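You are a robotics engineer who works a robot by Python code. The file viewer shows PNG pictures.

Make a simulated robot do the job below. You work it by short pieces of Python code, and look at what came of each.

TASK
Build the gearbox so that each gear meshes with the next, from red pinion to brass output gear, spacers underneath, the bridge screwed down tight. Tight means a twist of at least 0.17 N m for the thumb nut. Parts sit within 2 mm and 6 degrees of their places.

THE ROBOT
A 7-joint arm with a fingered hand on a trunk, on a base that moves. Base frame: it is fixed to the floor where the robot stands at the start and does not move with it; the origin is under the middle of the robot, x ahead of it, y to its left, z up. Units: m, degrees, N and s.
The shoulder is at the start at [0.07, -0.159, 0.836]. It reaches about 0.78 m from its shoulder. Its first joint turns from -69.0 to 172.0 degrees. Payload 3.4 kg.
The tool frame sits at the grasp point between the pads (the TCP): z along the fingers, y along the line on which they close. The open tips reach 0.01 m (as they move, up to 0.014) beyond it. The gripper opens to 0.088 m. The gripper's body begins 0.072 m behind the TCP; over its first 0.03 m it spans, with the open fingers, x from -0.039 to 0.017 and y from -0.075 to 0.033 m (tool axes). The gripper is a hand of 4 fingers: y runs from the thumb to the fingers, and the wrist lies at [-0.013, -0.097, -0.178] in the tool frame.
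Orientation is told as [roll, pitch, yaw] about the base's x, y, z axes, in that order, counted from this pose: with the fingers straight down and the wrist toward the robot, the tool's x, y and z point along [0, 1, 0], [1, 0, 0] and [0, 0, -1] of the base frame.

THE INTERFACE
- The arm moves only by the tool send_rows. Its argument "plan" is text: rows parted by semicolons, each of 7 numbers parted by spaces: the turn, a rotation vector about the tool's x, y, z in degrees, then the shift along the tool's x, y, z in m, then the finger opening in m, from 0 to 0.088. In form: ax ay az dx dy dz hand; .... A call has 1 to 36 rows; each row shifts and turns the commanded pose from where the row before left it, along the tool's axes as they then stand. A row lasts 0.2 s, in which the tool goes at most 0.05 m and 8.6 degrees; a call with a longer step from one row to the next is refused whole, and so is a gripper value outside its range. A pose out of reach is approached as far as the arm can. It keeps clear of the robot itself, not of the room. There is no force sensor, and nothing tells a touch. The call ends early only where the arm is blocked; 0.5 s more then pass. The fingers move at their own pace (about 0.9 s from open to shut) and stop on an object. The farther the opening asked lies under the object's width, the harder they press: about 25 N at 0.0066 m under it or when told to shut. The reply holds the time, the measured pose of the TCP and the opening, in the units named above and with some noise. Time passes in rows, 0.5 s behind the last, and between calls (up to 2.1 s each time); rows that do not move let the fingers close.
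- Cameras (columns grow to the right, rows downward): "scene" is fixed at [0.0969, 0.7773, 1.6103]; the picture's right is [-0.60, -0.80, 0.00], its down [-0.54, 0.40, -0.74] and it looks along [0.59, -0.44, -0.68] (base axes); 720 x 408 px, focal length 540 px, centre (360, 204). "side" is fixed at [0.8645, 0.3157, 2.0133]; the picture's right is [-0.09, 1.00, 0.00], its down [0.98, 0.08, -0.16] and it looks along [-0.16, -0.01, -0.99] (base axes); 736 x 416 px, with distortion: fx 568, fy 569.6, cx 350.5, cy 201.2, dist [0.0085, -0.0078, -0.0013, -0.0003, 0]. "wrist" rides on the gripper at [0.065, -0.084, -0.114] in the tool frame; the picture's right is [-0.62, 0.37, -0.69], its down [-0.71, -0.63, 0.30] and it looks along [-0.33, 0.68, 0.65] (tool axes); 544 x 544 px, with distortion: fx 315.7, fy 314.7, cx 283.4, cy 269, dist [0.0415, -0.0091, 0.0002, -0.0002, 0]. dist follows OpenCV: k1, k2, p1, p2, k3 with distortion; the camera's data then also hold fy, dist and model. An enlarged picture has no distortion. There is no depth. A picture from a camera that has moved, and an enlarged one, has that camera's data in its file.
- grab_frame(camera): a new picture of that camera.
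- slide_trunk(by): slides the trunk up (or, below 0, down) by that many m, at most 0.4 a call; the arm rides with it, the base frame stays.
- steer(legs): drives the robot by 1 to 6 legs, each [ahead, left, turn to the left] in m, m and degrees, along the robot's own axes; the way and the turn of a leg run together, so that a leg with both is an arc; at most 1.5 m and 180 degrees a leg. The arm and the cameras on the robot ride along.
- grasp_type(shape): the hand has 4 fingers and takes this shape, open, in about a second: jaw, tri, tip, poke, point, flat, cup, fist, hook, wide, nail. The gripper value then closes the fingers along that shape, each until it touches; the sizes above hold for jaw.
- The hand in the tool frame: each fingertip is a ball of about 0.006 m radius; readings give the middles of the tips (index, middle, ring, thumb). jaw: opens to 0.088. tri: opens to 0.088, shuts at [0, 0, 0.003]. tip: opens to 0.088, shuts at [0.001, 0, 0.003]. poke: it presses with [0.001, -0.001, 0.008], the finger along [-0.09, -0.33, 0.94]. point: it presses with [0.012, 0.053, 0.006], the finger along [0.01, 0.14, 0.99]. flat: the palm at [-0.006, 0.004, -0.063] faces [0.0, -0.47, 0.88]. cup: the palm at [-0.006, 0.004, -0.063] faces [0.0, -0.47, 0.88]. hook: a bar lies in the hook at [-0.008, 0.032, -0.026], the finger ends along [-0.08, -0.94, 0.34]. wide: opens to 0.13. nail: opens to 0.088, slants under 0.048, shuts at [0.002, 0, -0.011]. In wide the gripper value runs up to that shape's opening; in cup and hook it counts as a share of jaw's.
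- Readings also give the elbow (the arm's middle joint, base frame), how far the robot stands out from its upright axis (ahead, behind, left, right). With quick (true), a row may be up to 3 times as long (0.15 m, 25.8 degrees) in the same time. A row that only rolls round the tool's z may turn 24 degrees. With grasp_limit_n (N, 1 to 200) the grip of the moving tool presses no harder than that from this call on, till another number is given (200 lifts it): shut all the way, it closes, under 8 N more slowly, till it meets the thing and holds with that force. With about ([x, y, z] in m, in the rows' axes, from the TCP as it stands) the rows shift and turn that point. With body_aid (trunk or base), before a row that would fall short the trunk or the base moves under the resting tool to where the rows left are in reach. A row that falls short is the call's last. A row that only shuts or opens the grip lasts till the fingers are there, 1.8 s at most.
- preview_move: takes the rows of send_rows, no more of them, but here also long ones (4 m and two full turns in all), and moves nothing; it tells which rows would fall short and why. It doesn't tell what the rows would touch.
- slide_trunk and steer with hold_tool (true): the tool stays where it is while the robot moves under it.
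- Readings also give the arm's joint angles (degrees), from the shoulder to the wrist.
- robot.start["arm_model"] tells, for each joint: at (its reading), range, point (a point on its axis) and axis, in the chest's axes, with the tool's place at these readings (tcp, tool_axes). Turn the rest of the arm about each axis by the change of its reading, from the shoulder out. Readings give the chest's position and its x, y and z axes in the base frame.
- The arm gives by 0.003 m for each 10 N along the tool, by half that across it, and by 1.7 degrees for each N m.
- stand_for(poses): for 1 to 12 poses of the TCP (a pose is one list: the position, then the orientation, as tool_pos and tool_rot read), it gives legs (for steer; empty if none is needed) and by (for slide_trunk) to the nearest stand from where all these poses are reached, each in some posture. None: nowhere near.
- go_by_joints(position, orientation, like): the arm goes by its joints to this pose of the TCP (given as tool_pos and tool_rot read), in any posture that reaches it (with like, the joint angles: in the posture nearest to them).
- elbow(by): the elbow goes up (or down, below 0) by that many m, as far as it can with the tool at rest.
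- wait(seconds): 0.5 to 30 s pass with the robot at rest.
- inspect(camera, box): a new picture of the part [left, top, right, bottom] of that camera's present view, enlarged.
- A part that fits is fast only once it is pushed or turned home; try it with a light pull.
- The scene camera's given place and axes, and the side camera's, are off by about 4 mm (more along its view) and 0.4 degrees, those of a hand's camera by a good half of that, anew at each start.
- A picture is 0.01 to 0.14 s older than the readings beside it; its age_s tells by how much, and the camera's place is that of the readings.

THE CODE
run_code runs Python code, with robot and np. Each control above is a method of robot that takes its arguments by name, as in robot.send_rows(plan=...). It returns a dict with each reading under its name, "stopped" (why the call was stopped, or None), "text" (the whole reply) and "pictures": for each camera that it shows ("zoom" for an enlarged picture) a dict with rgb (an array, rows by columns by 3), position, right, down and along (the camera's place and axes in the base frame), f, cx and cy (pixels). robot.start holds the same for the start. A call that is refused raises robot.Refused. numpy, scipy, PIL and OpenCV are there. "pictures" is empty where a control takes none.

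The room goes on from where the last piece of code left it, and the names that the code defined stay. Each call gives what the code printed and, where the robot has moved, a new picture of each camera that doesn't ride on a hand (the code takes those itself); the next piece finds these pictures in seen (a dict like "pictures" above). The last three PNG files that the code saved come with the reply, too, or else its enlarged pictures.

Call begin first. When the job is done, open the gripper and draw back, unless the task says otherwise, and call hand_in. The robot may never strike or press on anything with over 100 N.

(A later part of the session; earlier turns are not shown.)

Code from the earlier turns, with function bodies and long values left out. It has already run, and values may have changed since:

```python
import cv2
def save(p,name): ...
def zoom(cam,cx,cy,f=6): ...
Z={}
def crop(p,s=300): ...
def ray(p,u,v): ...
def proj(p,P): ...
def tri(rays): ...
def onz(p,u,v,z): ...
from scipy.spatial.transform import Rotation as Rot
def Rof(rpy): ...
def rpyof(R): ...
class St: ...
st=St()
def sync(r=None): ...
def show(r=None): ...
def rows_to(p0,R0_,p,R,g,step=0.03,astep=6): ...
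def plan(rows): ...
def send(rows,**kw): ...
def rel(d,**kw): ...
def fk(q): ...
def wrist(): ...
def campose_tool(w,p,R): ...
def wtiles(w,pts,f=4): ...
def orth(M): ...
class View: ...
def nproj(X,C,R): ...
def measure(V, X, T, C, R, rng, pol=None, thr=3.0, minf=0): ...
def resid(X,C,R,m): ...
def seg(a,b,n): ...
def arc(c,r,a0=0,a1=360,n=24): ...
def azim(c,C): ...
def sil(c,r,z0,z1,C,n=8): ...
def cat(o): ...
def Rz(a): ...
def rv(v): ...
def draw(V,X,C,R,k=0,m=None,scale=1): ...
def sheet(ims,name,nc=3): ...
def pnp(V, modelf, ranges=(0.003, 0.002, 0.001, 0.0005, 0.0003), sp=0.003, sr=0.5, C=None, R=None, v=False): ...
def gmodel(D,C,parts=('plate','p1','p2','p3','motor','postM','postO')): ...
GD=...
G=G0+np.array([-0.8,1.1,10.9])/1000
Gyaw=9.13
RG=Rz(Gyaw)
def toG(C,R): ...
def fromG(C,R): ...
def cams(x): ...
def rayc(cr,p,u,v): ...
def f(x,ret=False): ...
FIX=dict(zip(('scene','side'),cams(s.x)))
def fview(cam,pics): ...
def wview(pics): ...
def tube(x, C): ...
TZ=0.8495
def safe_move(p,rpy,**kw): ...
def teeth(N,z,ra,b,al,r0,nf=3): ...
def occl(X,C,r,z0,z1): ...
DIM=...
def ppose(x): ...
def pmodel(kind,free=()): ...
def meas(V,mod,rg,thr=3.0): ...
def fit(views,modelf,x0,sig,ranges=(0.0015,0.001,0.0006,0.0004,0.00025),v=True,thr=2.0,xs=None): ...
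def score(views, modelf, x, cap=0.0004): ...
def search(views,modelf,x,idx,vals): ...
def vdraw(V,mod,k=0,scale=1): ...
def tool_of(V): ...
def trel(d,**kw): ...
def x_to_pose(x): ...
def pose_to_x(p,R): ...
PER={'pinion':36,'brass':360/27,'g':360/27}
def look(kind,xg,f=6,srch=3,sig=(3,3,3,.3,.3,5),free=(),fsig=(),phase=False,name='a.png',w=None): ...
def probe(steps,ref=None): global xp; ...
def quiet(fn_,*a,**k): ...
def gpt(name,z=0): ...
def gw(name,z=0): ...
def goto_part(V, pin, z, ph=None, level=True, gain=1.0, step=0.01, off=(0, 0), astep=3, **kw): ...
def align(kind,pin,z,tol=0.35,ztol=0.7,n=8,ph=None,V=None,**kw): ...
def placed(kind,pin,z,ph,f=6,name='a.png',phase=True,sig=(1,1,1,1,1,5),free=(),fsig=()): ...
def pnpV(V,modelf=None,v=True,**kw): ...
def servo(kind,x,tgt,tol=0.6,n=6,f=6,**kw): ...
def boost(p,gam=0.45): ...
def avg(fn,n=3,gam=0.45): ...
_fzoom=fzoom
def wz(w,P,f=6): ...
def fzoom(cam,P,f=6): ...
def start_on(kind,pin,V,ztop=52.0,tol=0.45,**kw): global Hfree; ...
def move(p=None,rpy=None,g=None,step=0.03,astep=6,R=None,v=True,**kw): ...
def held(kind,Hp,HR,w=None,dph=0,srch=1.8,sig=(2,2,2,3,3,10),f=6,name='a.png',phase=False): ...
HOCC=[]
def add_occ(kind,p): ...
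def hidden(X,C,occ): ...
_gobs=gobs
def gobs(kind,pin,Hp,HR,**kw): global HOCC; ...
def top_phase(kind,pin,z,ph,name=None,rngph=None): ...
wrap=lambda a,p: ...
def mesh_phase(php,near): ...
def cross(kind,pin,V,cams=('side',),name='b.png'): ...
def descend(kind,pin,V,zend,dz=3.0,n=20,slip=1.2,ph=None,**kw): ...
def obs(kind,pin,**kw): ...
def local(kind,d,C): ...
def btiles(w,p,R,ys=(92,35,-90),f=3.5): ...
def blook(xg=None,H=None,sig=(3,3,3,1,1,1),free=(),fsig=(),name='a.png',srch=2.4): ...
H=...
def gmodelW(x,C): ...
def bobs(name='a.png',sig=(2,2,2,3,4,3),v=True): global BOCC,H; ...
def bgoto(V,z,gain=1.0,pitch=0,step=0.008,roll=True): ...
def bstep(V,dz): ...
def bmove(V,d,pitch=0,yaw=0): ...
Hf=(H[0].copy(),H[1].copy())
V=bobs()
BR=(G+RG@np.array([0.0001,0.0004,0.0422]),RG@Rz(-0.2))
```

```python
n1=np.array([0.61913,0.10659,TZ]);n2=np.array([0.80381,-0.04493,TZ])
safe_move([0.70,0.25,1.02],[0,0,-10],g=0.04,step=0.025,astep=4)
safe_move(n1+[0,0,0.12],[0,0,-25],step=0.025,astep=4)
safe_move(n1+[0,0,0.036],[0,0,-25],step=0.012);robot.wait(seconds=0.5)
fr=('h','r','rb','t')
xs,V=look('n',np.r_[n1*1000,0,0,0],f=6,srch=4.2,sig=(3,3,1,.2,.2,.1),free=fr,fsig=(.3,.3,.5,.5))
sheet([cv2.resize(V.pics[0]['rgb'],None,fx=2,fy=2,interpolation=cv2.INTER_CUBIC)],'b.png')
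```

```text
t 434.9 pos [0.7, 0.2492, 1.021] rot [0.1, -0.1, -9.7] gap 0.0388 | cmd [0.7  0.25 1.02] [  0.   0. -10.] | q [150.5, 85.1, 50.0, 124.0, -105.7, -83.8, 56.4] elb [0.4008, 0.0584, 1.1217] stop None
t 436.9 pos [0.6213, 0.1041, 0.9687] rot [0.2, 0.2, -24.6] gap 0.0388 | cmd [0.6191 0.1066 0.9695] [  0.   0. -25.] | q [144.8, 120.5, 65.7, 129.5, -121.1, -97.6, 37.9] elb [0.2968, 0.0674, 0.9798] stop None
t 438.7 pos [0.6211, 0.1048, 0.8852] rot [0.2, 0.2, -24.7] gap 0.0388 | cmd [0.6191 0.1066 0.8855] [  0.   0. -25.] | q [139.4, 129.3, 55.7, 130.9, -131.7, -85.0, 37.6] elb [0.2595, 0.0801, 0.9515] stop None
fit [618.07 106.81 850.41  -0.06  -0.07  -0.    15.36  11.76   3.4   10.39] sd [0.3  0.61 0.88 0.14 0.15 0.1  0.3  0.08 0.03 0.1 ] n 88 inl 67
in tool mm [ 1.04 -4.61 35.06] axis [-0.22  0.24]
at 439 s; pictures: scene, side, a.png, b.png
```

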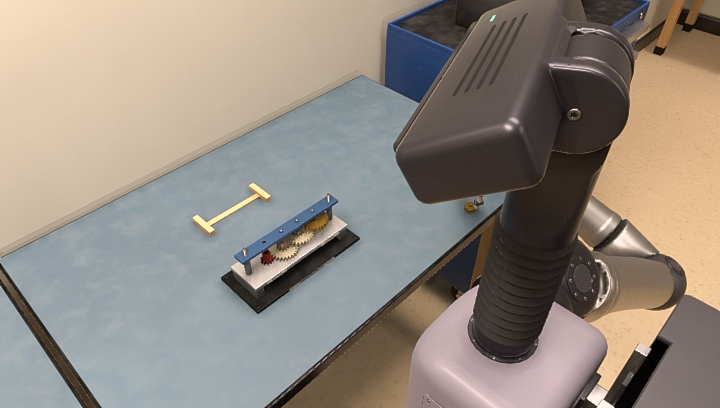

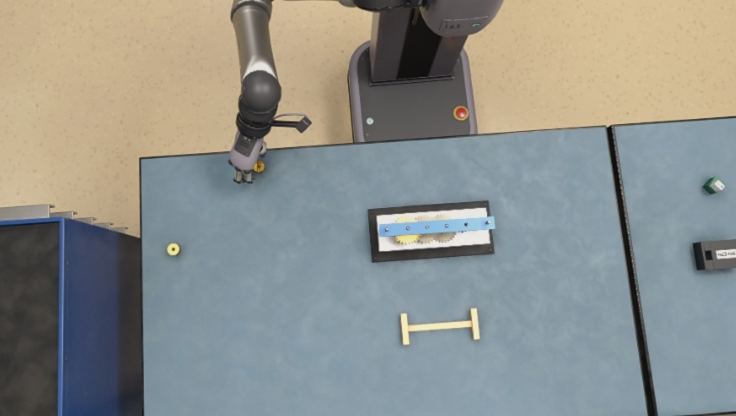

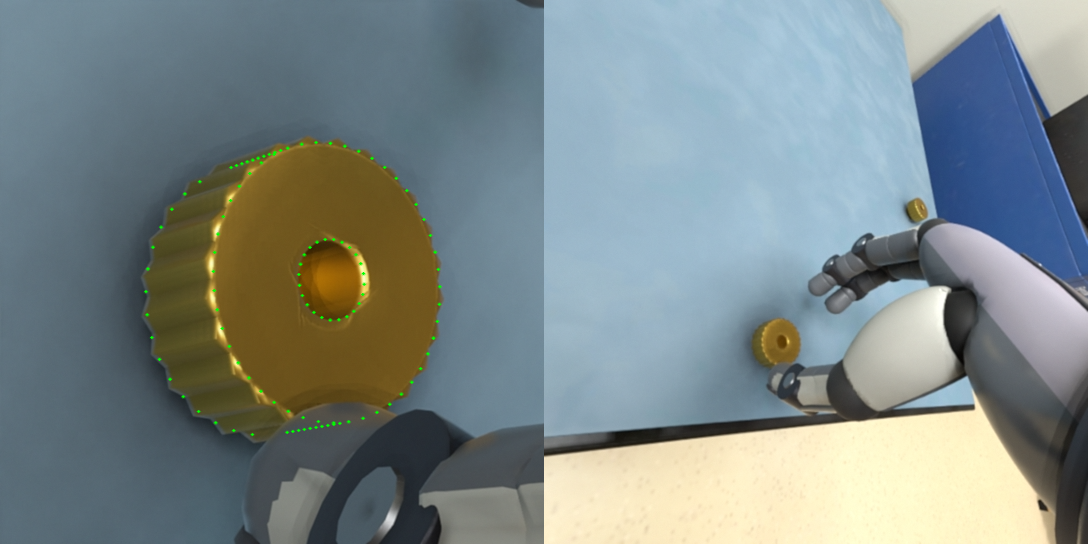

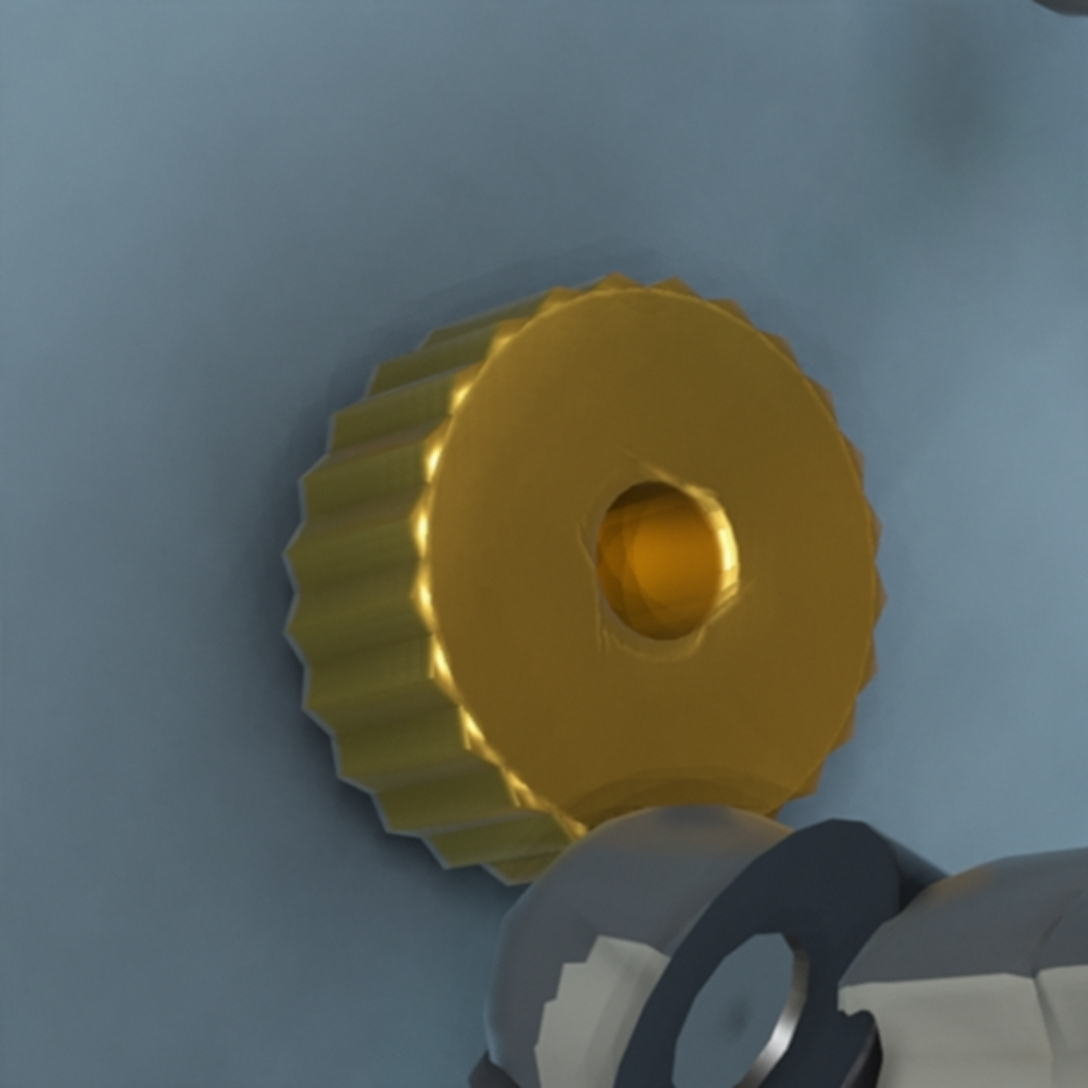

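```python
DIM['n']=dict(h=15.3,r=12.0,ri=11.4,t=10.6,c=0.5,rb=3.5,rc=11.4);PER['n']=15
def zig(ri,ro,z,N=24):
    k=np.arange(N)*2*np.pi/N;X=[];T=[]
    for sg in(1,-1):
        a=np.stack([ro*np.cos(k),ro*np.sin(k),0*k+z],1);b=np.stack([ri*np.cos(k+sg*np.pi/N),ri*np.sin(k+sg*np.pi/N),0*k+z],1)
        t=(b-a)/np.linalg.norm(b-a,axis=1,keepdims=True)
        for s in(0.3,0.65): X.append(a+s*(b-a));T.append(t)
    return np.vstack(X)/1000,np.vstack(T)
_local2=local
def local(kind,d,C):
    if kind!='n': return _local2(kind,d,C)
    az=azim([0,0],C);u=C[:2]/np.linalg.norm(C[:2]);h=d['h'];o=[];vis=[]
    a=zig(d['ri'],d['r'],h-d['t']);o.append(a);vis.append(a[0][:,:2]@u>0.0035)
    a=zig(d['ri'],d['r'],h-d['c']);o.append(a);vis.append(a[0][:,:2]@u<-0.001)
    a=arc([0,0,h/1000],d['rb']/1000,az-65,az+65,12);o.append(a);vis.append(np.ones(12,bool))
    a=arc([0,0,h/1000],d['rc']/1000,az-70,az+70,20);o.append(a);vis.append(np.ones(20,bool))
    X,T=cat(o);return X,T,np.concatenate(vis)
x=search([V],pmodel('n'),xs[:6],(5,),(np.arange(0,15,1.),))
fr=('r','ri','t','c','rb','rc')
x,ms=fit([V],pmodel('n',fr),np.r_[x,[DIM['n'][k] for k in fr]],[3,3,1,.15,.15,3,.2,.2,.5,.3,.4,.3],ranges=(0.0006,0.0004,0.00025,0.0002))
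sheet([vdraw(V,pmodel('n',fr)(x,V.C),scale=2)],'a.png')
vs=[fview('scene',[Z['n1'][0]]),fview('side',[Z['n1'][1]])]
x2,ms=fit(vs,pmodel('n',fr),np.r_[n1*1000,0,0,x[5:]],[1,1,1,.05,.05,1,.3,.3,.5,.1,.4,.3],ranges=(0.0006,0.0004))
```

```text
fit [617.49 107.95 852.13  -0.08  -0.04   6.44  12.27  11.63  10.04   0.27   3.38  11.56] sd [0.25 0.52 0.77 0.13 0.12 0.12 0.08 0.07 0.13 0.12 0.06 0.09] n 112 inl 109
fit [619.14 106.61 850.16  -0.     0.01   6.56  11.95  11.71  10.62   0.26   3.62  11.87] sd [0.04 0.04 0.1  0.05 0.05 0.47 0.08 0.08 0.14 0.08 0.08 0.06] n 224 inl 215
at 439 s; pictures: a.png
```

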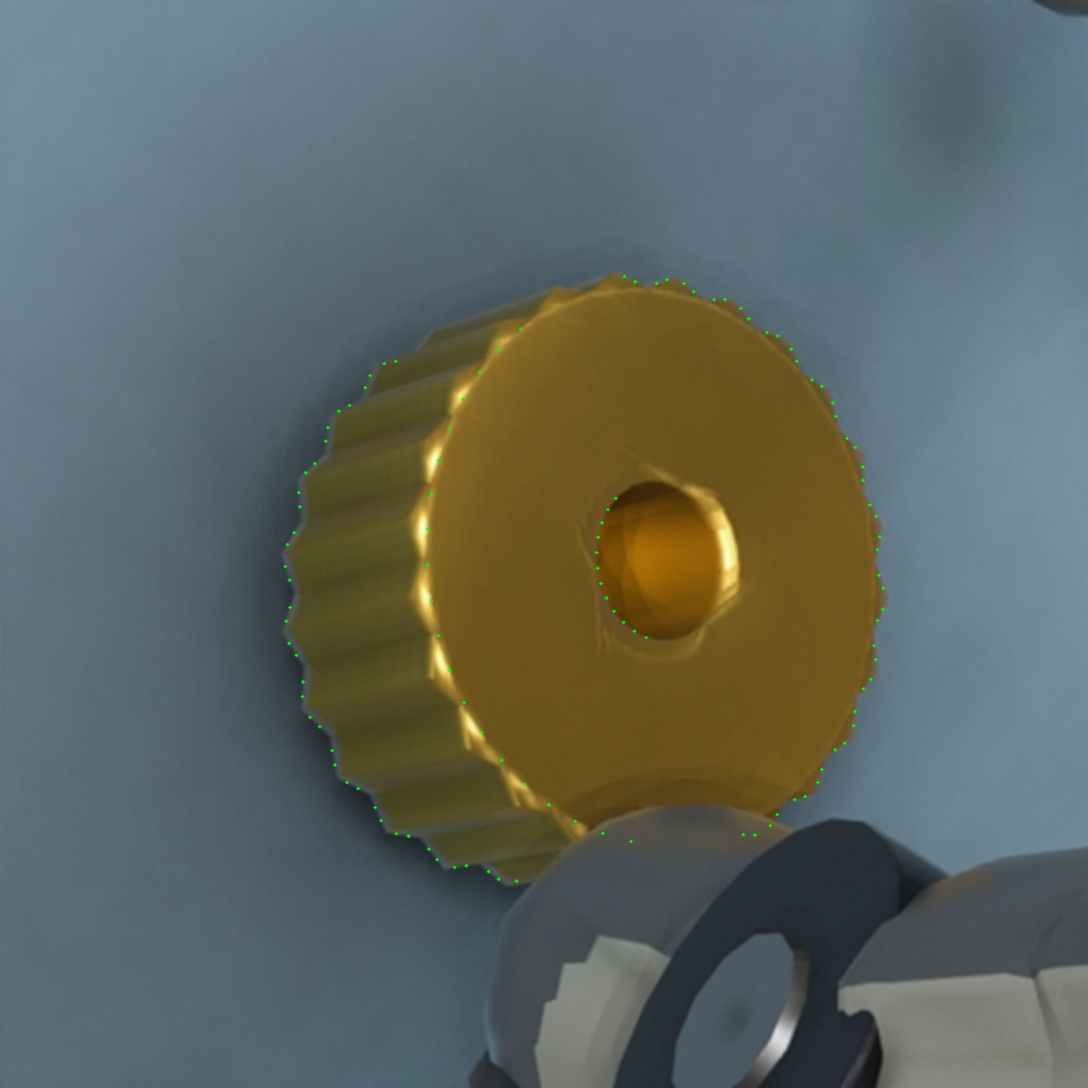

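```python
sc=12.38/12.27
DIM['n'].update(h=15.6,r=12.27*sc,ri=11.63*sc,t=10.04*sc,c=0.27,rb=3.38*sc,rc=11.56*sc)
kw=dict(sig=(3,3,0.3,.15,.15,2),srch=3.6,f=6,phase=True)
xs=np.r_[x[:2],TZ*1000,0,0,x[5]];TZ=0.8498
xs,V=servo('n',xs,[0.5,-0.3,24],tol=1.0,**kw)
xs,V=servo('n',xs,[0.5,-0.3,12.8],tol=0.6,**kw)
Hp,HR=V.pt.copy(),V.Rt.copy()
r=move(g=0.0,grasp_limit_n=7.5);r=robot.wait(seconds=1);print(r['finger_gap'],r['fingertips'])
x,V=held('n',Hp,HR,dph=7,f=6,name=None,sig=(2,2,.5,1,1,5));Hp,HR=V.pt.copy(),V.Rt.copy()
r=rel([0,0,0.012],step=0.003);print(r['fingertips'])
x,V=held('n',Hp,HR,dph=7,f=6,srch=1.2,sig=(2,2,.5,3,3,5));Hp,HR=V.pt.copy(),V.Rt.copy()
```

```text
servo err [ 0.71 -4.55 10.99] x [617.92 107.06 850.48  -0.08   0.02   6.43] read z 0.8852
  servo err [-0.5  -0.48 -0.25] x [617.82 106.74 849.82  -0.05  -0.04   6.53] read z 0.8744
  servo err [-0.48 -0.54 10.86] x [617.78 106.78 849.91  -0.06  -0.03   6.5 ] read z 0.8744
  servo err [0.64 0.16 0.42] x [618.61 107.08 851.02  -0.07  -0.23   6.59] read z 0.8631
  servo err [ 0.77  0.14 -0.17] x [617.95 106.58 851.57  -0.17  -0.22   6.57] read z 0.8637
  servo err [-0.14 -0.73 -0.84] x [618.34 107.17 851.05  -0.14  -0.15   6.46] read z 0.8618
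  servo err [ 0.49 -0.2  -0.57] x [617.86 107.18 850.68  -0.14  -0.23   6.39] read z 0.8633
t 444.5 pos [0.6175, 0.1075, 0.8634] rot [0.2, 0.2, -24.6] gap 0.0182 | cmd [0.6147 0.11   0.8641] [  0.   0. -25.] | q [138.6, 132.2, 52.5, 131.4, -135.1, -82.1, 37.4] elb [0.25, 0.0887, 0.9451] stop None
0.0171 [[0.0073, 0.0134, 0.003], [-0.0086, 0.0129, 0.0036], [-0.021, -0.0046, -0.0536], [-0.0005, -0.0169, 0.003]]
fit [616.4  107.93 850.81   0.02   0.3    5.49] sd [0.06 0.1  0.11 0.14 0.18 0.17] n 93 inl 87
in tool mm [ 0.71 -1.95 12.28] axis [-0.25 -0.18]
t 447.0 pos [0.6171, 0.1087, 0.8756] rot [0.2, 0.2, -24.6] gap 0.0171 | cmd [0.6147 0.11   0.8761] [  0.   0. -25.] | q [139.0, 131.0, 54.3, 131.8, -133.4, -84.0, 37.7] elb [0.2551, 0.0831, 0.9495] stop None
[[0.0073, 0.0134, 0.003], [-0.0086, 0.0129, 0.0036], [-0.0208, -0.0037, -0.0549], [-0.0005, -0.0169, 0.003]]
fit [617.06 108.22 862.84  -0.06   0.69   5.54] sd [0.06 0.1  0.11 0.13 0.17 0.17] n 92 inl 87
in tool mm [ 0.63 -1.99 12.28] axis [-0.51 -0.32]
at 447 s; pictures: scene, side, a.png
```

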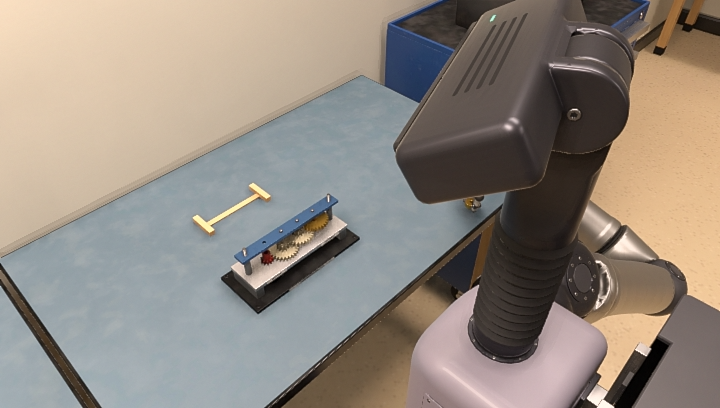

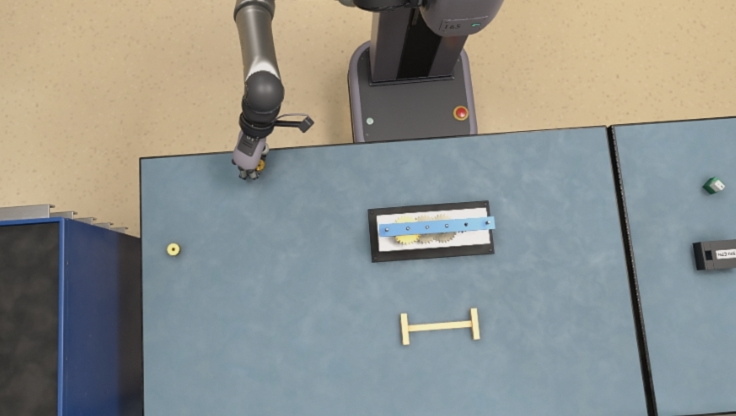

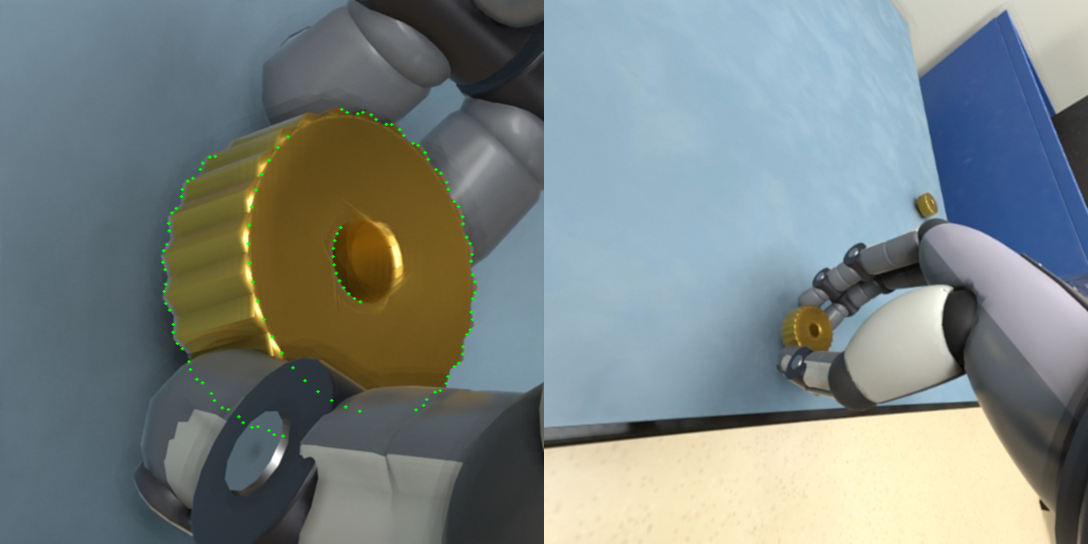

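```python
rel([0,0,0.10],step=0.015,v=False)
safe_move([0.70,0.25,1.02],[0,0,-5],step=0.02,astep=4)
safe_move(gw('postO',100),[0,0,58],step=0.02,astep=5);robot.wait(seconds=0.5)
BOCC=BR;GD['hP']=42.2
kwn=dict(sig=(1.5,1.5,1.5,2,2,5),f=6,phase=True)
V=obs('n','postO',v=True,name=None,**kwn)
goto_part(V,'postO',70,level=False);V=obs('n','postO',v=True,name=None,**kwn)
V2=gobs('n','postO',Hp,HR,scene=True,**kwn)
```

```text
t 451.2 pos [0.7012, 0.2478, 1.0205] rot [0.1, 0.4, -5.0] gap 0.0155 | cmd [0.7  0.25 1.02] [ 0.  0. -5.] | q [145.9, 86.2, 55.7, 122.8, -103.9, -82.6, 50.2] elb [0.3985, 0.0572, 1.1117] stop None
t 454.3 pos [0.7403, 0.3745, 0.989] rot [0.2, -0.1, 58.5] gap 0.0161 | cmd [0.7361 0.3756 0.9893] [ 0.  0. 58.] | q [129.5, 65.3, 56.5, 103.7, -63.3, -54.1, -18.5] elb [0.4705, 0.1046, 1.1625] stop None
  pnp [-2.7   0.94 -0.36] [ 0.18 -0.33 -0.03] (136, 152)
fit [738.92 372.69 976.14   0.1   -1.59  88.51] sd [0.11 0.06 0.11 0.17 0.12 0.16] n 95 inl 90
  n vs postO: e [ 2.3  -3.36 86.84] tilt [-1.59  0.15] ph 79.4 | in tool [ 0.39 -1.79 12.76] [-1.1  0.5] inl (136, 152)
  pnp [-1.46  0.65  0.51] [ 0.02  0.   -0.08] (139, 145)
fit [734.17 375.14 959.63   0.    -1.26  88.45] sd [0.12 0.06 0.12 0.18 0.13 0.17] n 94 inl 84
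  n vs postO: e [-2.   -0.19 70.33] tilt [-1.24  0.2 ] ph 79.3 | in tool [ 0.43 -1.85 12.67] [-1.1  0.6] inl (139, 145)
  pnp [-1.46  0.72  0.71] [-0.    0.05 -0.11] (138, 145)
fit [734.81 375.48 958.94   0.24  -1.44  88.34] sd [0.04 0.04 0.04 0.15 0.1  0.17] n 199 inl 179
  n vs postO: e [-1.31  0.04 69.64] tilt [-1.46 -0.01] ph 79.2 | in tool [-0.   -1.15 13.45] [-1.2  0.9] inl (138, 145)
at 456 s; pictures: scene, side, a.png
```

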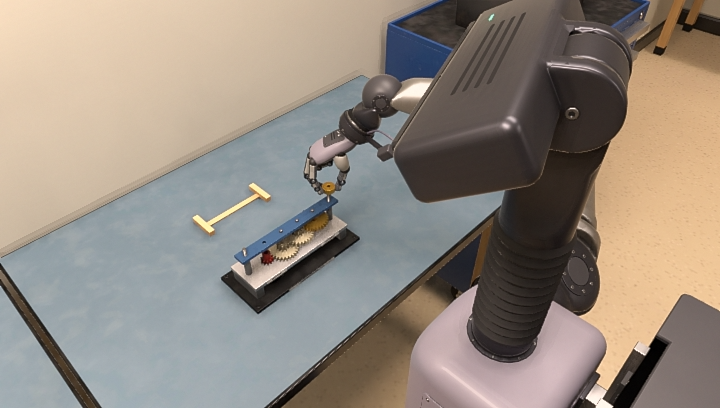

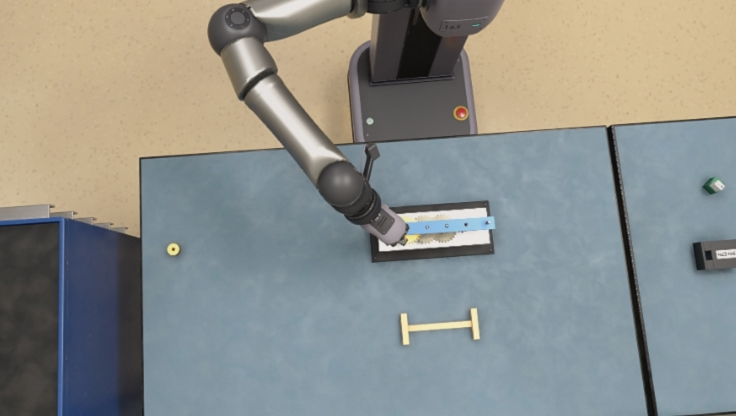

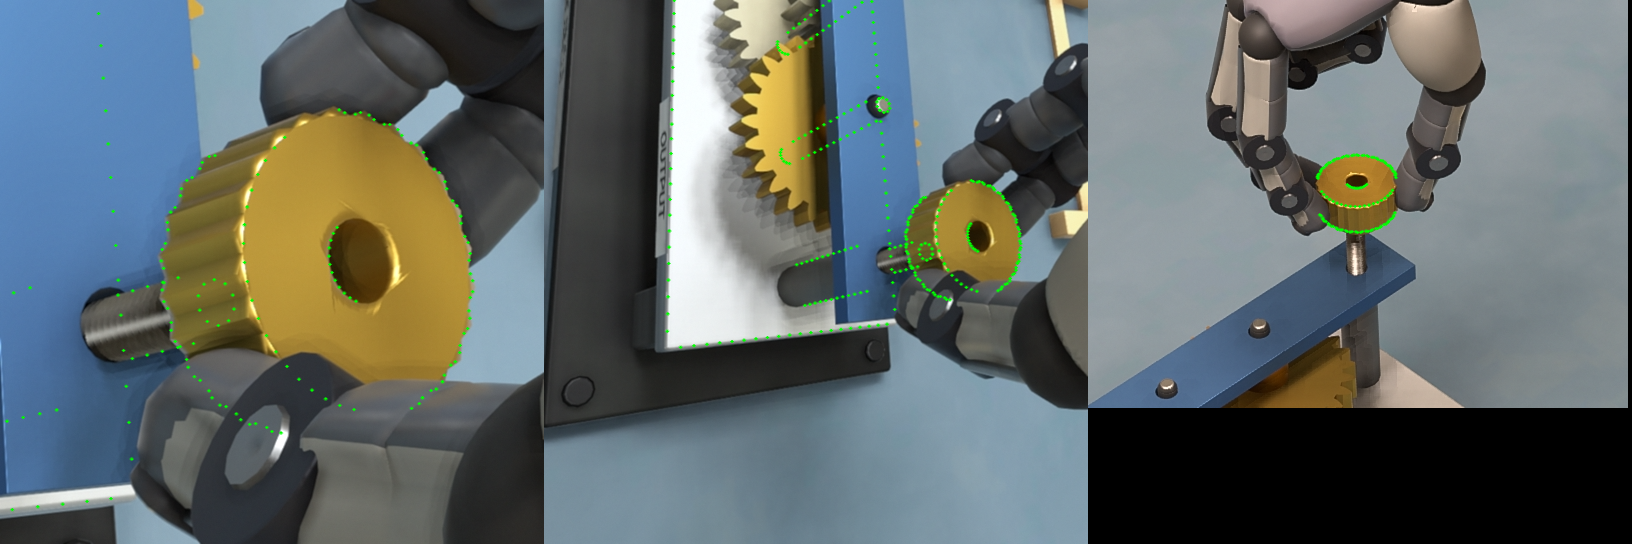

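```python
vs=[fview('scene',[_fzoom('scene',G+[0,0,0.045],5)]),fview('side',[_fzoom('side',G+[0,0,0.045],5.5)])]
xbr,ms=fit(vs,pmodel('bridge'),pose_to_x(*BR),[1,1,1,.1,.1,.3],ranges=(0.001,0.0006,0.0005))
print('bridge by fixed cams',RG.T@(xbr[:3]/1000-G)*1000,xbr[5]-Gyaw)
dz=(xbr[2]/1000-G[2])-0.0422;print(dz)
FIX['scene']=(FIX['scene'][0]-[0,0,dz],FIX['scene'][1])
vs=[fview('scene',[_fzoom('scene',G+[0,0,0.045],5)]),fview('side',[_fzoom('side',G+[0,0,0.045],5.5)])]
xbr,ms=fit(vs,pmodel('bridge'),pose_to_x(*BR),[1,1,1,.02,.02,.3],ranges=(0.001,0.0006,0.0005))
print('bridge by fixed cams',RG.T@(xbr[:3]/1000-G)*1000,xbr[5]-Gyaw)
xbr[2]=(G[2]+0.0422)*1000;xbr[3:5]=0;BR=ppose(xbr);BOCC=BR
_gm2=gmodelW;USEBR=True
def gmodelW(x,C):
    X,T,vis=_gm2(x,C)
    if not USEBR: return X,T,vis
    a,b,c=pmodel('bridge')(xbr,C);c=c&~hidden(a,C,HOCC+NOCC)
    return np.vstack([X,a]),np.vstack([T,b]),np.r_[vis,c]
NOCC=[]
def gobs(kind,pin,Hp,HR,**kw):
    global HOCC
    r=st.r;p=np.array(r['tool_pos'])+Rof(r['tool_rot'])@Hp;HOCC=[(p[:2],0.0135,p[2]+0.002,p[2]+0.017)]
    try: return _gobs(kind,pin,Hp,HR,**kw)
    finally: HOCC=[]
V=obs('n','postO',v=True,name=None,**kwn)
V2=gobs('n','postO',Hp,HR,scene=True,**kwn)
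```

```text
fit [721.05 470.72 932.14   0.09  -0.02   8.93] sd [0.03 0.03 0.04 0.03 0.09 0.02] n 550 inl 548
bridge by fixed cams [ 0.2181  0.2564 42.8445] -0.19571668261899156
0.0006445274149339403
fit [720.95 470.78 931.61   0.02   0.     8.9 ] sd [0.02 0.03 0.04 0.02 0.02 0.02] n 555 inl 553
bridge by fixed cams [ 0.1296  0.33   42.3118] -0.22682293167103573
  pnp [-1.02  0.35 -0.6 ] [0.1  0.03 0.01] (383, 428)
fit [734.48 375.18 958.52   0.09  -1.23  88.54] sd [0.12 0.06 0.12 0.17 0.13 0.17] n 94 inl 84
  n vs postO: e [-1.68 -0.2  69.22] tilt [-1.22  0.11] ph 79.4 | in tool [ 0.43 -1.85 12.67] [-1.1  0.6] inl (383, 428)
  pnp [-1.05  0.38 -0.62] [0.1  0.02 0.01] (383, 429)
fit [734.82 375.36 958.16   0.2   -1.31  88.56] sd [0.04 0.03 0.04 0.14 0.09 0.16] n 201 inl 185
  n vs postO: e [-1.32 -0.08 68.86] tilt [-1.33  0.01] ph 79.4 | in tool [ 0.23 -1.52 13.03] [-1.1  0.7] inl (383, 429)
at 456 s; pictures: a.png
```

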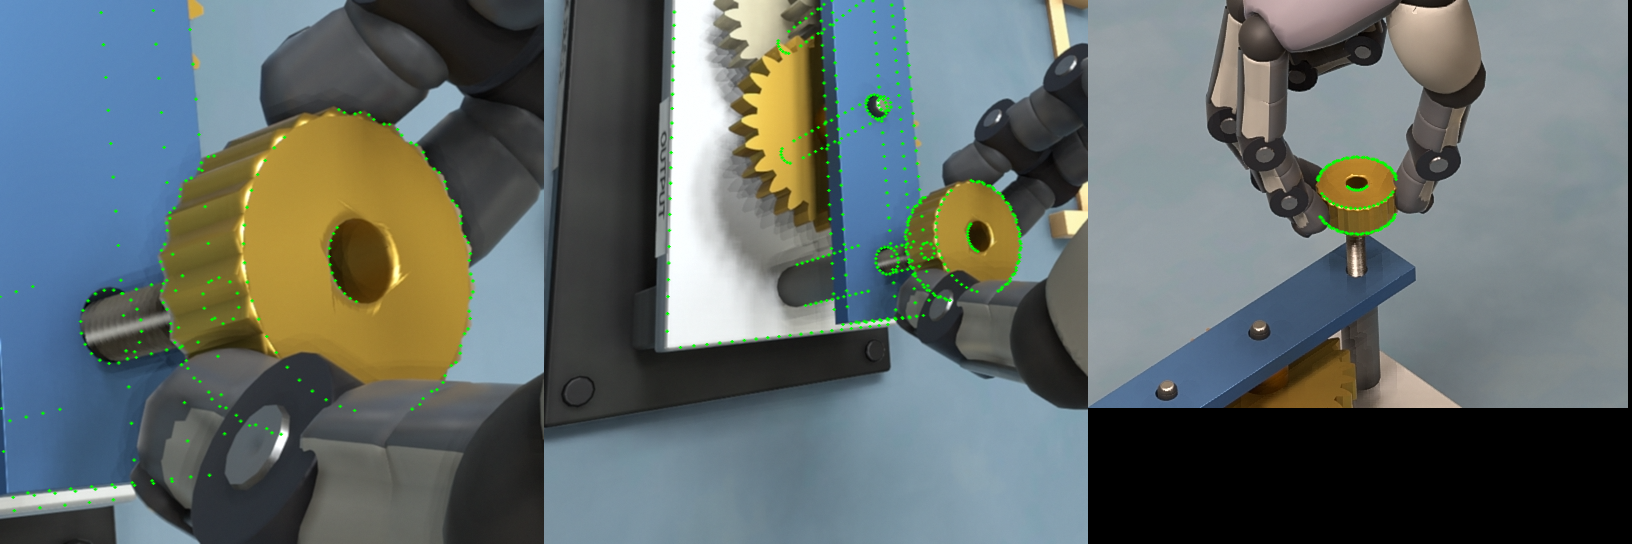

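```python
for k in('r','ri','t','rb','rc'): DIM['n'][k]*=1.004
Hp,HR=V2.pt,V2.Rt
def turn_rows(c,ang,dz=0,g=None,astep=8,dxy=(0,0)):
    n=int(np.ceil(abs(ang)/astep));rows=[];p,R=st.p.copy(),st.R.copy()
    for i in range(1,n+1):
        Q=Rz(ang*i/n);p1=c+Q@(st.p-c)+np.array([dxy[0],dxy[1],dz])*i/n;R1=Q@st.R
        rows.append(list(Rot.from_matrix(R.T@R1).as_rotvec(degrees=True))+list(R.T@(p1-p))+[st.g if g is None else g]);p,R=p1,R1
    return rows,p,R
def turn(off,ang,dz=0,astep=8,dxy=(0,0),**kw):
    # turn about the vertical through the point `off` (tool frame)
    rows,p,R=turn_rows(st.p+st.R@off,ang,dz,astep=astep,dxy=dxy);r=send(rows,**kw);st.p,st.R=p,R
    ea=np.degrees(Rot.from_matrix(R.T@Rof(r['tool_rot'])).magnitude())
    if np.linalg.norm(np.array(r['tool_pos'])-p)>0.009 or ea>3 or 'short' in r['text']:
        print('FELL SHORT',r['text']);sync();raise RuntimeError('short')
    return r
goto_part(V2,'postO',72)
turn(Hp,52,astep=6);show()
V=obs('n','postO',name=None,**kwn)
goto_part(V,'postO',68);V=obs('n','postO',**kwn)
```

```text
t 458.8 pos [0.7354, 0.3771, 0.9752] rot [1.1, 0.9, 110.4] gap 0.0161 | cmd [0.7334 0.3795 0.9756] [  1.    0.9 110. ] | q [114.9, 51.9, 65.2, 79.5, -38.7, -81.4, -79.3] elb [0.521, 0.1536, 1.1566] stop None
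  n vs postO: e [-0.5   0.14 71.94] tilt [0.47 0.52] ph 131.5 | in tool [ 0.36 -1.7  12.98] [-0.5  0.4] inl (301, 346)
  n vs postO: e [ 0.68 -0.06 67.51] tilt [-0.62 -0.29] ph 132.6 | in tool [-0.07 -1.59 13.11] [-0.9  0.3] inl (296, 334)
at 460 s; pictures: scene, side, a.png
```

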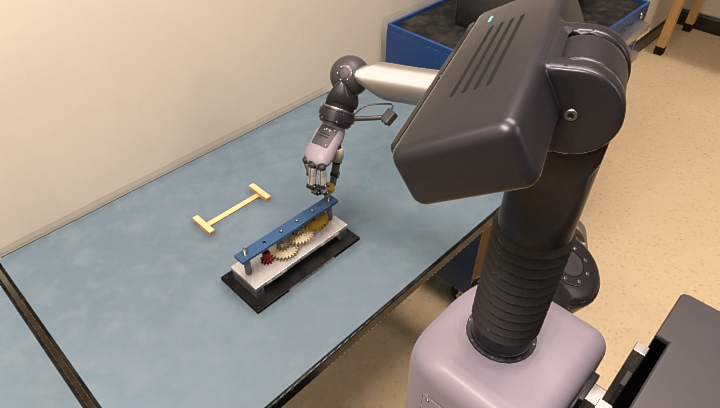

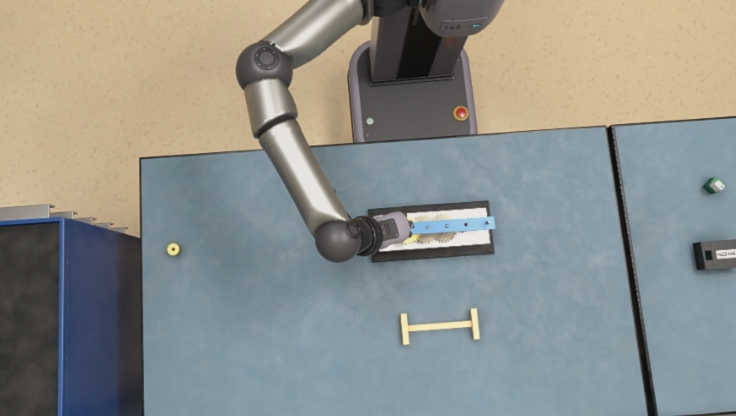

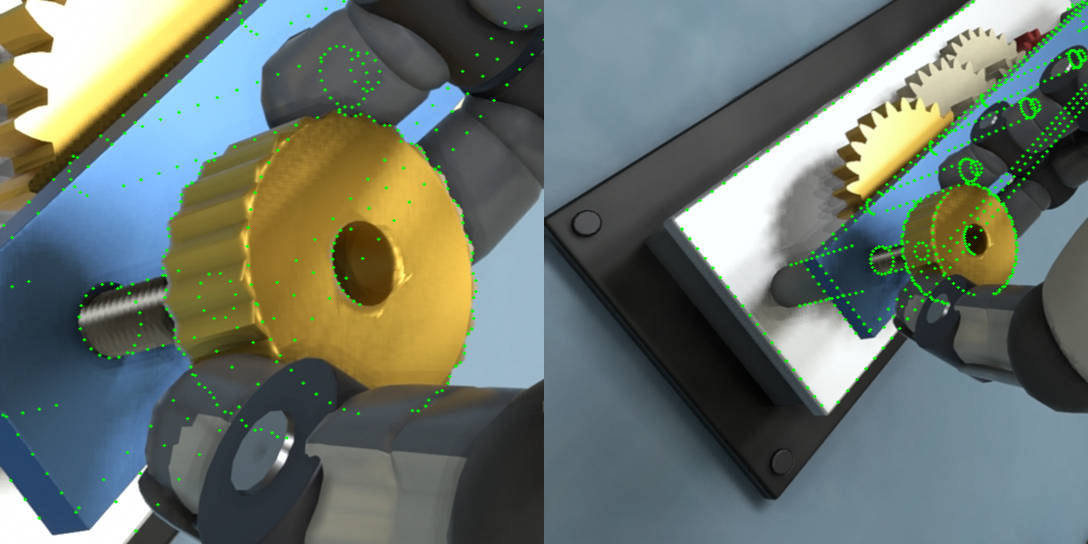

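```python
V,ok=align('n','postO',65.5,V=V,tol=0.45,ztol=0.8,n=8,name=None,**kwn)
Hfree=Hp.copy();lag0=(st.p[2]-V.tp[2])*1000;print('lag0',lag0)
for i in range(8):
    pf=V.tp+V.tR@Hfree;ef=RG.T@(pf-gw('postO'))*1000
    rel(RG@np.array([-0.6*ef[0],-0.6*ef[1],-1.6])/1000,v=False);V=obs('n','postO',**kwn)
    lag=(st.p[2]-V.tp[2])*1000-lag0;sl=(V.pt-Hfree)*1000;print('    lag',round(lag,2),'slip',sl.round(2))
    if lag+sl[2]<-1.8 or sl[2]<-0.6: break
```

```text
n vs postO: e [ 0.54  0.64 65.88] tilt [0.18 0.08] ph 132.7 | in tool [-0.06 -1.54 13.16] [-0.7  0.4] inl (289, 331)
  n vs postO: e [-0.75  0.46 65.77] tilt [0.5  0.14] ph 132.9 | in tool [-0.03 -1.53 13.18] [-0.5  0.5] inl (289, 327)
  n vs postO: e [ 0.63 -0.06 64.86] tilt [0.51 0.13] ph 132.9 | in tool [ 0.01 -1.57 13.13] [-0.5  0.5] inl (287, 332)
  n vs postO: e [-1.36  0.55 66.56] tilt [0.5  0.13] ph 132.5 | in tool [ 0.08 -1.52 13.18] [-0.4  0.5] inl (290, 331)
  n vs postO: e [-0.25 -0.09 66.14] tilt [0.54 0.12] ph 131.6 | in tool [ 0.32 -1.68 12.99] [-0.4  0.5] inl (289, 331)
lag0 0.15813920370777446
  n vs postO: e [-0.7   0.35 64.63] tilt [0.6  0.19] ph 131.7 | in tool [ 0.3  -1.63 13.08] [-0.4  0.5] inl (290, 333)
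    lag -0.17 slip [-0.02  0.05  0.09]
  n vs postO: e [ 0.7  -0.15 62.99] tilt [1.64 0.29] ph 131.5 | in tool [ 0.55 -1.63 13.03] [0.6 0.5] inl (291, 340)
    lag -0.08 slip [0.23 0.05 0.04]
  n vs postO: e [ 0.47  0.03 60.93] tilt [1.47 0.36] ph 131.3 | in tool [ 0.63 -1.73 12.9 ] [0.5 0.5] inl (299, 351)
    lag 0.51 slip [ 0.31 -0.06 -0.09]
  n vs postO: e [-0.84 -0.22 59.72] tilt [0.7  0.25] ph 131.4 | in tool [ 0.52 -1.85 12.8 ] [-0.2  0.4] inl (291, 337)
    lag 0.22 slip [ 0.2  -0.17 -0.19]
  n vs postO: e [-0.83 -0.44 57.5 ] tilt [0.67 0.32] ph 131.6 | in tool [ 0.47 -1.82 12.83] [-0.2  0.3] inl (298, 336)
    lag 0.81 slip [ 0.15 -0.15 -0.16]
  n vs postO: e [-0.07 -0.79 56.7 ] tilt [1.82 1.2 ] ph 133.7 | in tool [ 0.18 -1.41 13.05] [ 1.1 -0.3] inl (295, 337)
    lag -0.22 slip [-0.15  0.27  0.06]
  n vs postO: e [-0.28 -0.45 54.58] tilt [2.03 1.67] ph 132.7 | in tool [ 0.45 -1.56 13.14] [ 1.4 -0.7] inl (286, 336)
    lag 0.22 slip [0.12 0.11 0.15]
  n vs postO: e [-0.13 -0.57 53.31] tilt [2.19 1.51] ph 132.1 | in tool [ 0.65 -1.62 13.07] [ 1.5 -0.6] inl (286, 336)
    lag -0.04 slip [0.33 0.05 0.08]
at 468 s; pictures: scene, side, a.png
```

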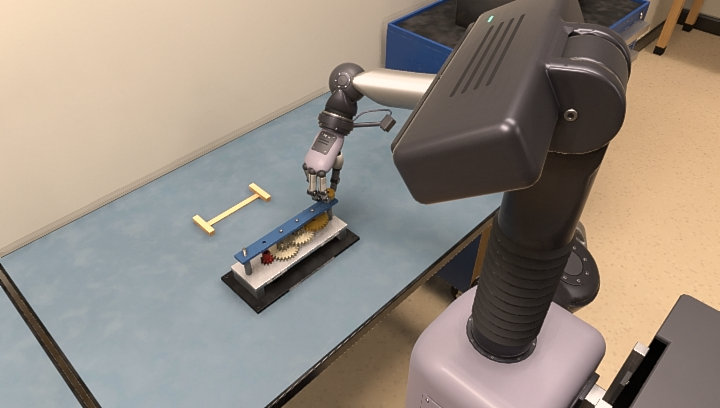

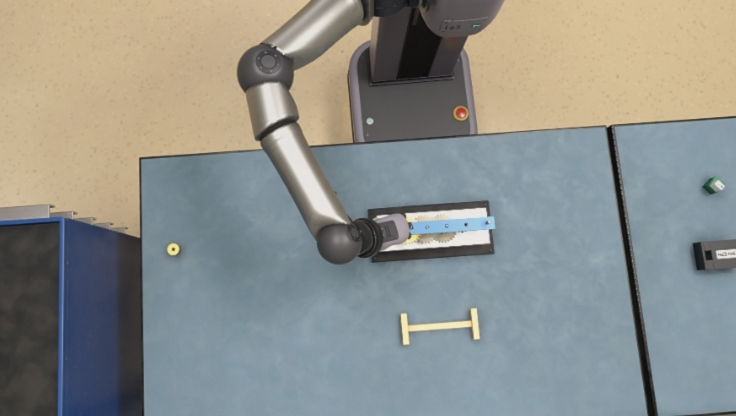

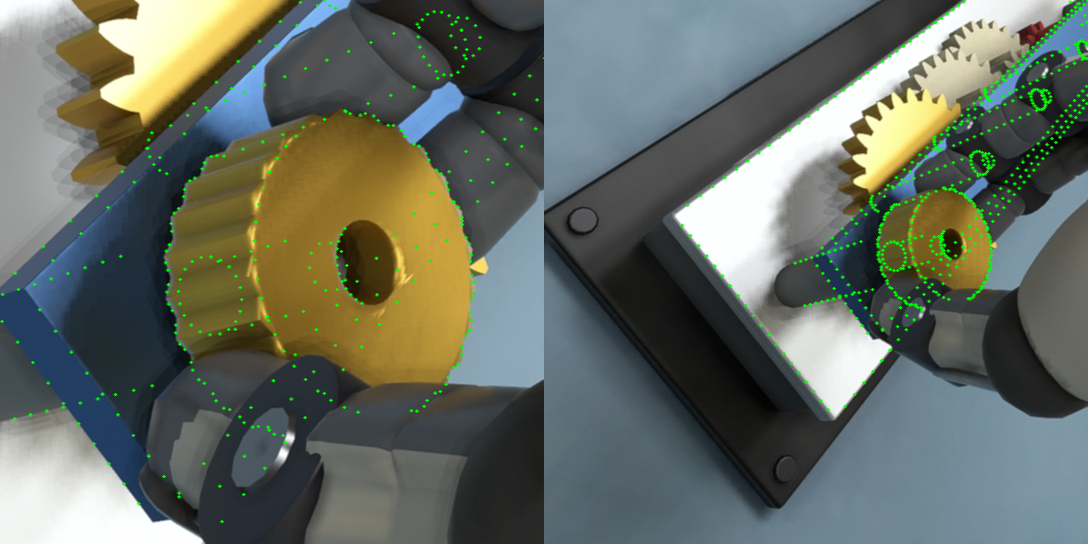

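```python
for i in range(6):
    pf=V.tp+V.tR@Hfree;ef=RG.T@(pf-gw('postO'))*1000;z0=V.e[2]
    rel(RG@np.array([-0.6*ef[0],-0.6*ef[1],-1.1])/1000,v=False);V=obs('n','postO',**kwn)
    lag=(st.p[2]-V.tp[2])*1000-lag0;sl=(V.pt-Hfree)*1000;print('    lag',round(lag,2),'slip',sl.round(2))
    if lag+sl[2]<-1.6 or sl[2]<-0.6: break
save(_fzoom('scene',gw('postO',55)),'b.png')
```

```text
n vs postO: e [-0.31 -0.26 51.96] tilt [ 0.54 -0.49] ph 132.3 | in tool [ 0.39 -1.63 12.93] [-0.5  1.1] inl (271, 329)
    lag 0.35 slip [ 0.06  0.05 -0.06]
  n vs postO: e [-0.3  -0.23 51.89] tilt [ 0.62 -0.55] ph 132.4 | in tool [ 0.63 -1.76 12.64] [-0.4  1.1] inl (277, 326)
    lag -0.39 slip [ 0.31 -0.08 -0.35]
  n vs postO: e [-0.28 -0.1  51.76] tilt [ 0.62 -0.68] ph 132.3 | in tool [ 0.6  -1.77 12.41] [-0.4  1.2] inl (278, 327)
    lag -1.14 slip [ 0.27 -0.1  -0.58]
at 469 s; pictures: scene, side, a.png, b.png
```

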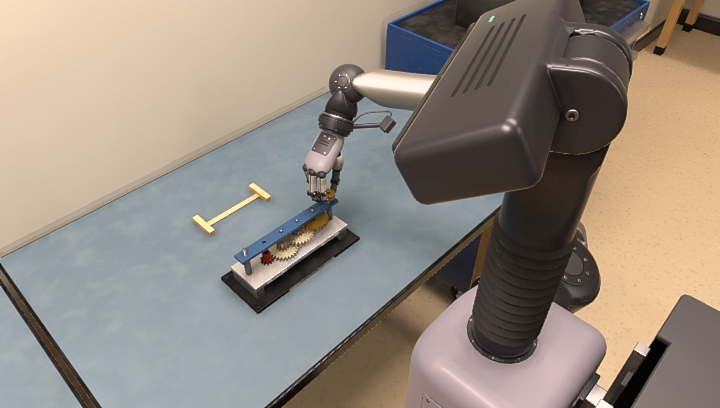

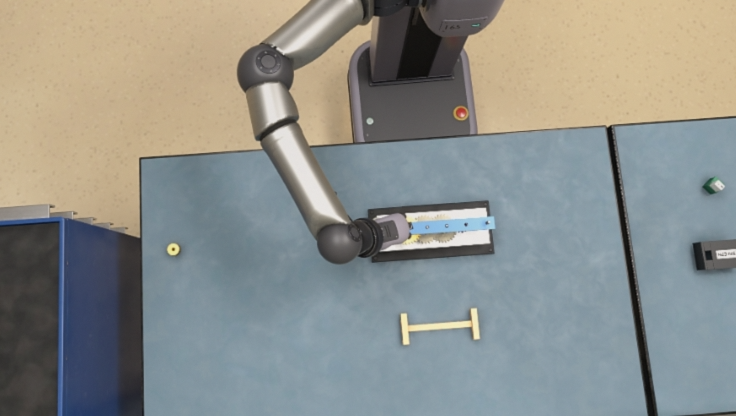

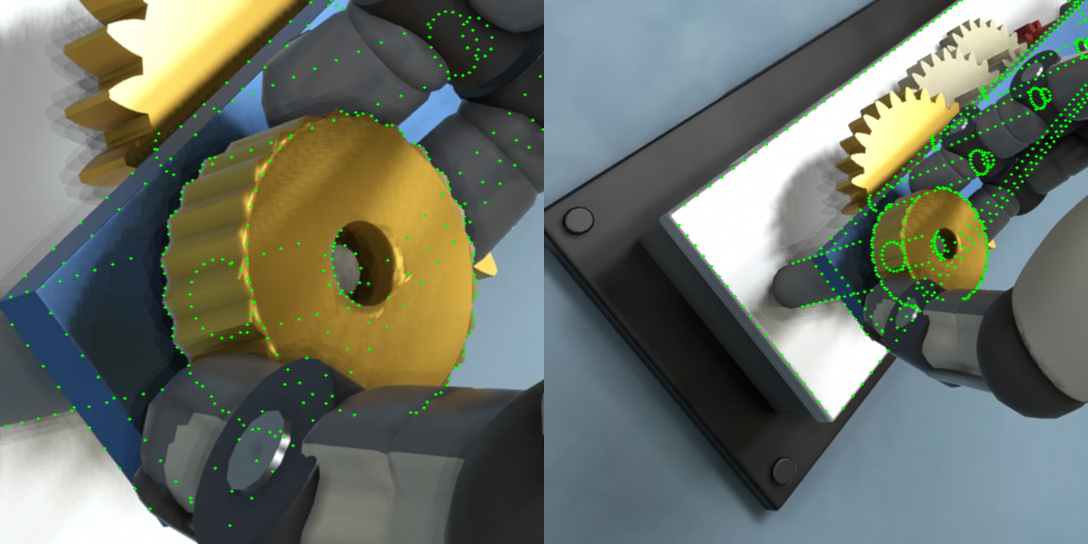

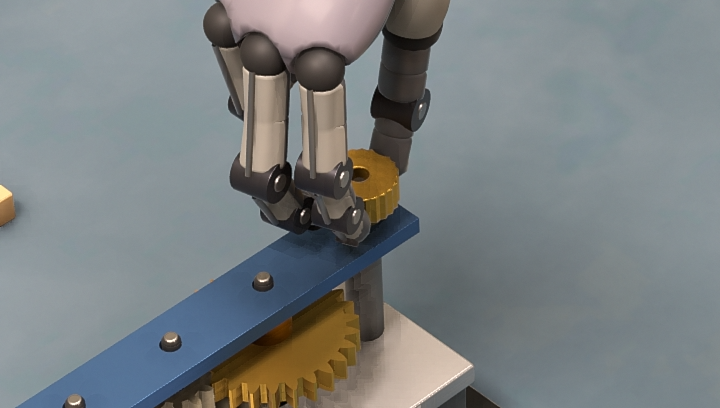

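```python
def nstep(V,pin,ang,dz=0,gain=0.6,**kw):
    pf=V.tp+V.tR@Hfree;ef=(pf-gw(pin))
    turn(Hfree,ang,dz=dz/1000,astep=6,dxy=-gain*ef[:2]);V=obs('n',pin,**kw)
    pf=V.tp+V.tR@Hfree;ef=RG.T@(pf-gw(pin))*1000
    print('     yaw',round(rpyof(st.R)[2],1),'hand err',ef[:2].round(2),'lag',round((st.p[2]-V.tp[2])*1000,2),'phase in hand',round((V.x[5]-rpyof(V.tR)[2])%15,1))
    return V
for i in range(6):
    V=nstep(V,'postO',-30,dz=-0.08,**kwn)
show()
```

```text
n vs postO: e [-0.06  0.07 51.56] tilt [-0.34 -0.79] ph 104.6 | in tool [ 0.23 -2.35 11.82] [-0.9  1. ] inl (357, 406)
     yaw 80.0 hand err [0.05 0.74] lag -0.28 phase in hand 3.1
  n vs postO: e [ 0.05 -0.08 51.46] tilt [-0.63  0.14] ph 70.6 | in tool [ 0.77 -1.7  12.33] [-1.6  0.5] inl (367, 412)
     yaw 50.0 hand err [ 0.35 -0.39] lag -0.76 phase in hand 14.2
  n vs postO: e [-0.05  0.12 51.52] tilt [-0.45 -0.1 ] ph 43.7 | in tool [ 0.54 -1.67 12.16] [-1.4  0.6] inl (258, 295)
     yaw 20.0 hand err [-0.02 -0.07] lag -0.73 phase in hand 2.4
  n vs postO: e [-0.23  0.32 51.95] tilt [-0.57  0.12] ph 13.4 | in tool [ 0.86 -1.76 11.55] [-1.2  0.7] inl (165, 175)
     yaw -10.0 hand err [-0.32 -0.18] lag -0.63 phase in hand 2.4
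  n vs postO: e [ 0.03  0.28 51.64] tilt [-0.02  0.45] ph -16.7 | in tool [ 1.   -2.19 11.53] [-1.4  0.6] inl (142, 151)
     yaw -40.0 hand err [-0.12 -0.53] lag -0.37 phase in hand 2.0
  n vs postO: e [ 0.28  0.3  51.94] tilt [0.31 0.5 ] ph -46.8 | in tool [ 1.15 -2.01 11.29] [-1.7  1. ] inl (150, 166)
     yaw -70.0 hand err [-0.43 -0.16] lag -0.49 phase in hand 1.9
t 478.1 pos [0.7353, 0.374, 0.9517] rot [1.5, 0.6, -69.6] gap 0.0169 | cmd [0.735  0.3762 0.952 ] [  1.1   0.6 -70. ] | q [130.4, 32.9, 47.0, 103.5, -87.1, -92.3, 136.7] elb [0.5337, 0.2278, 1.2299] stop None
at 478 s; pictures: scene, side, a.png
```

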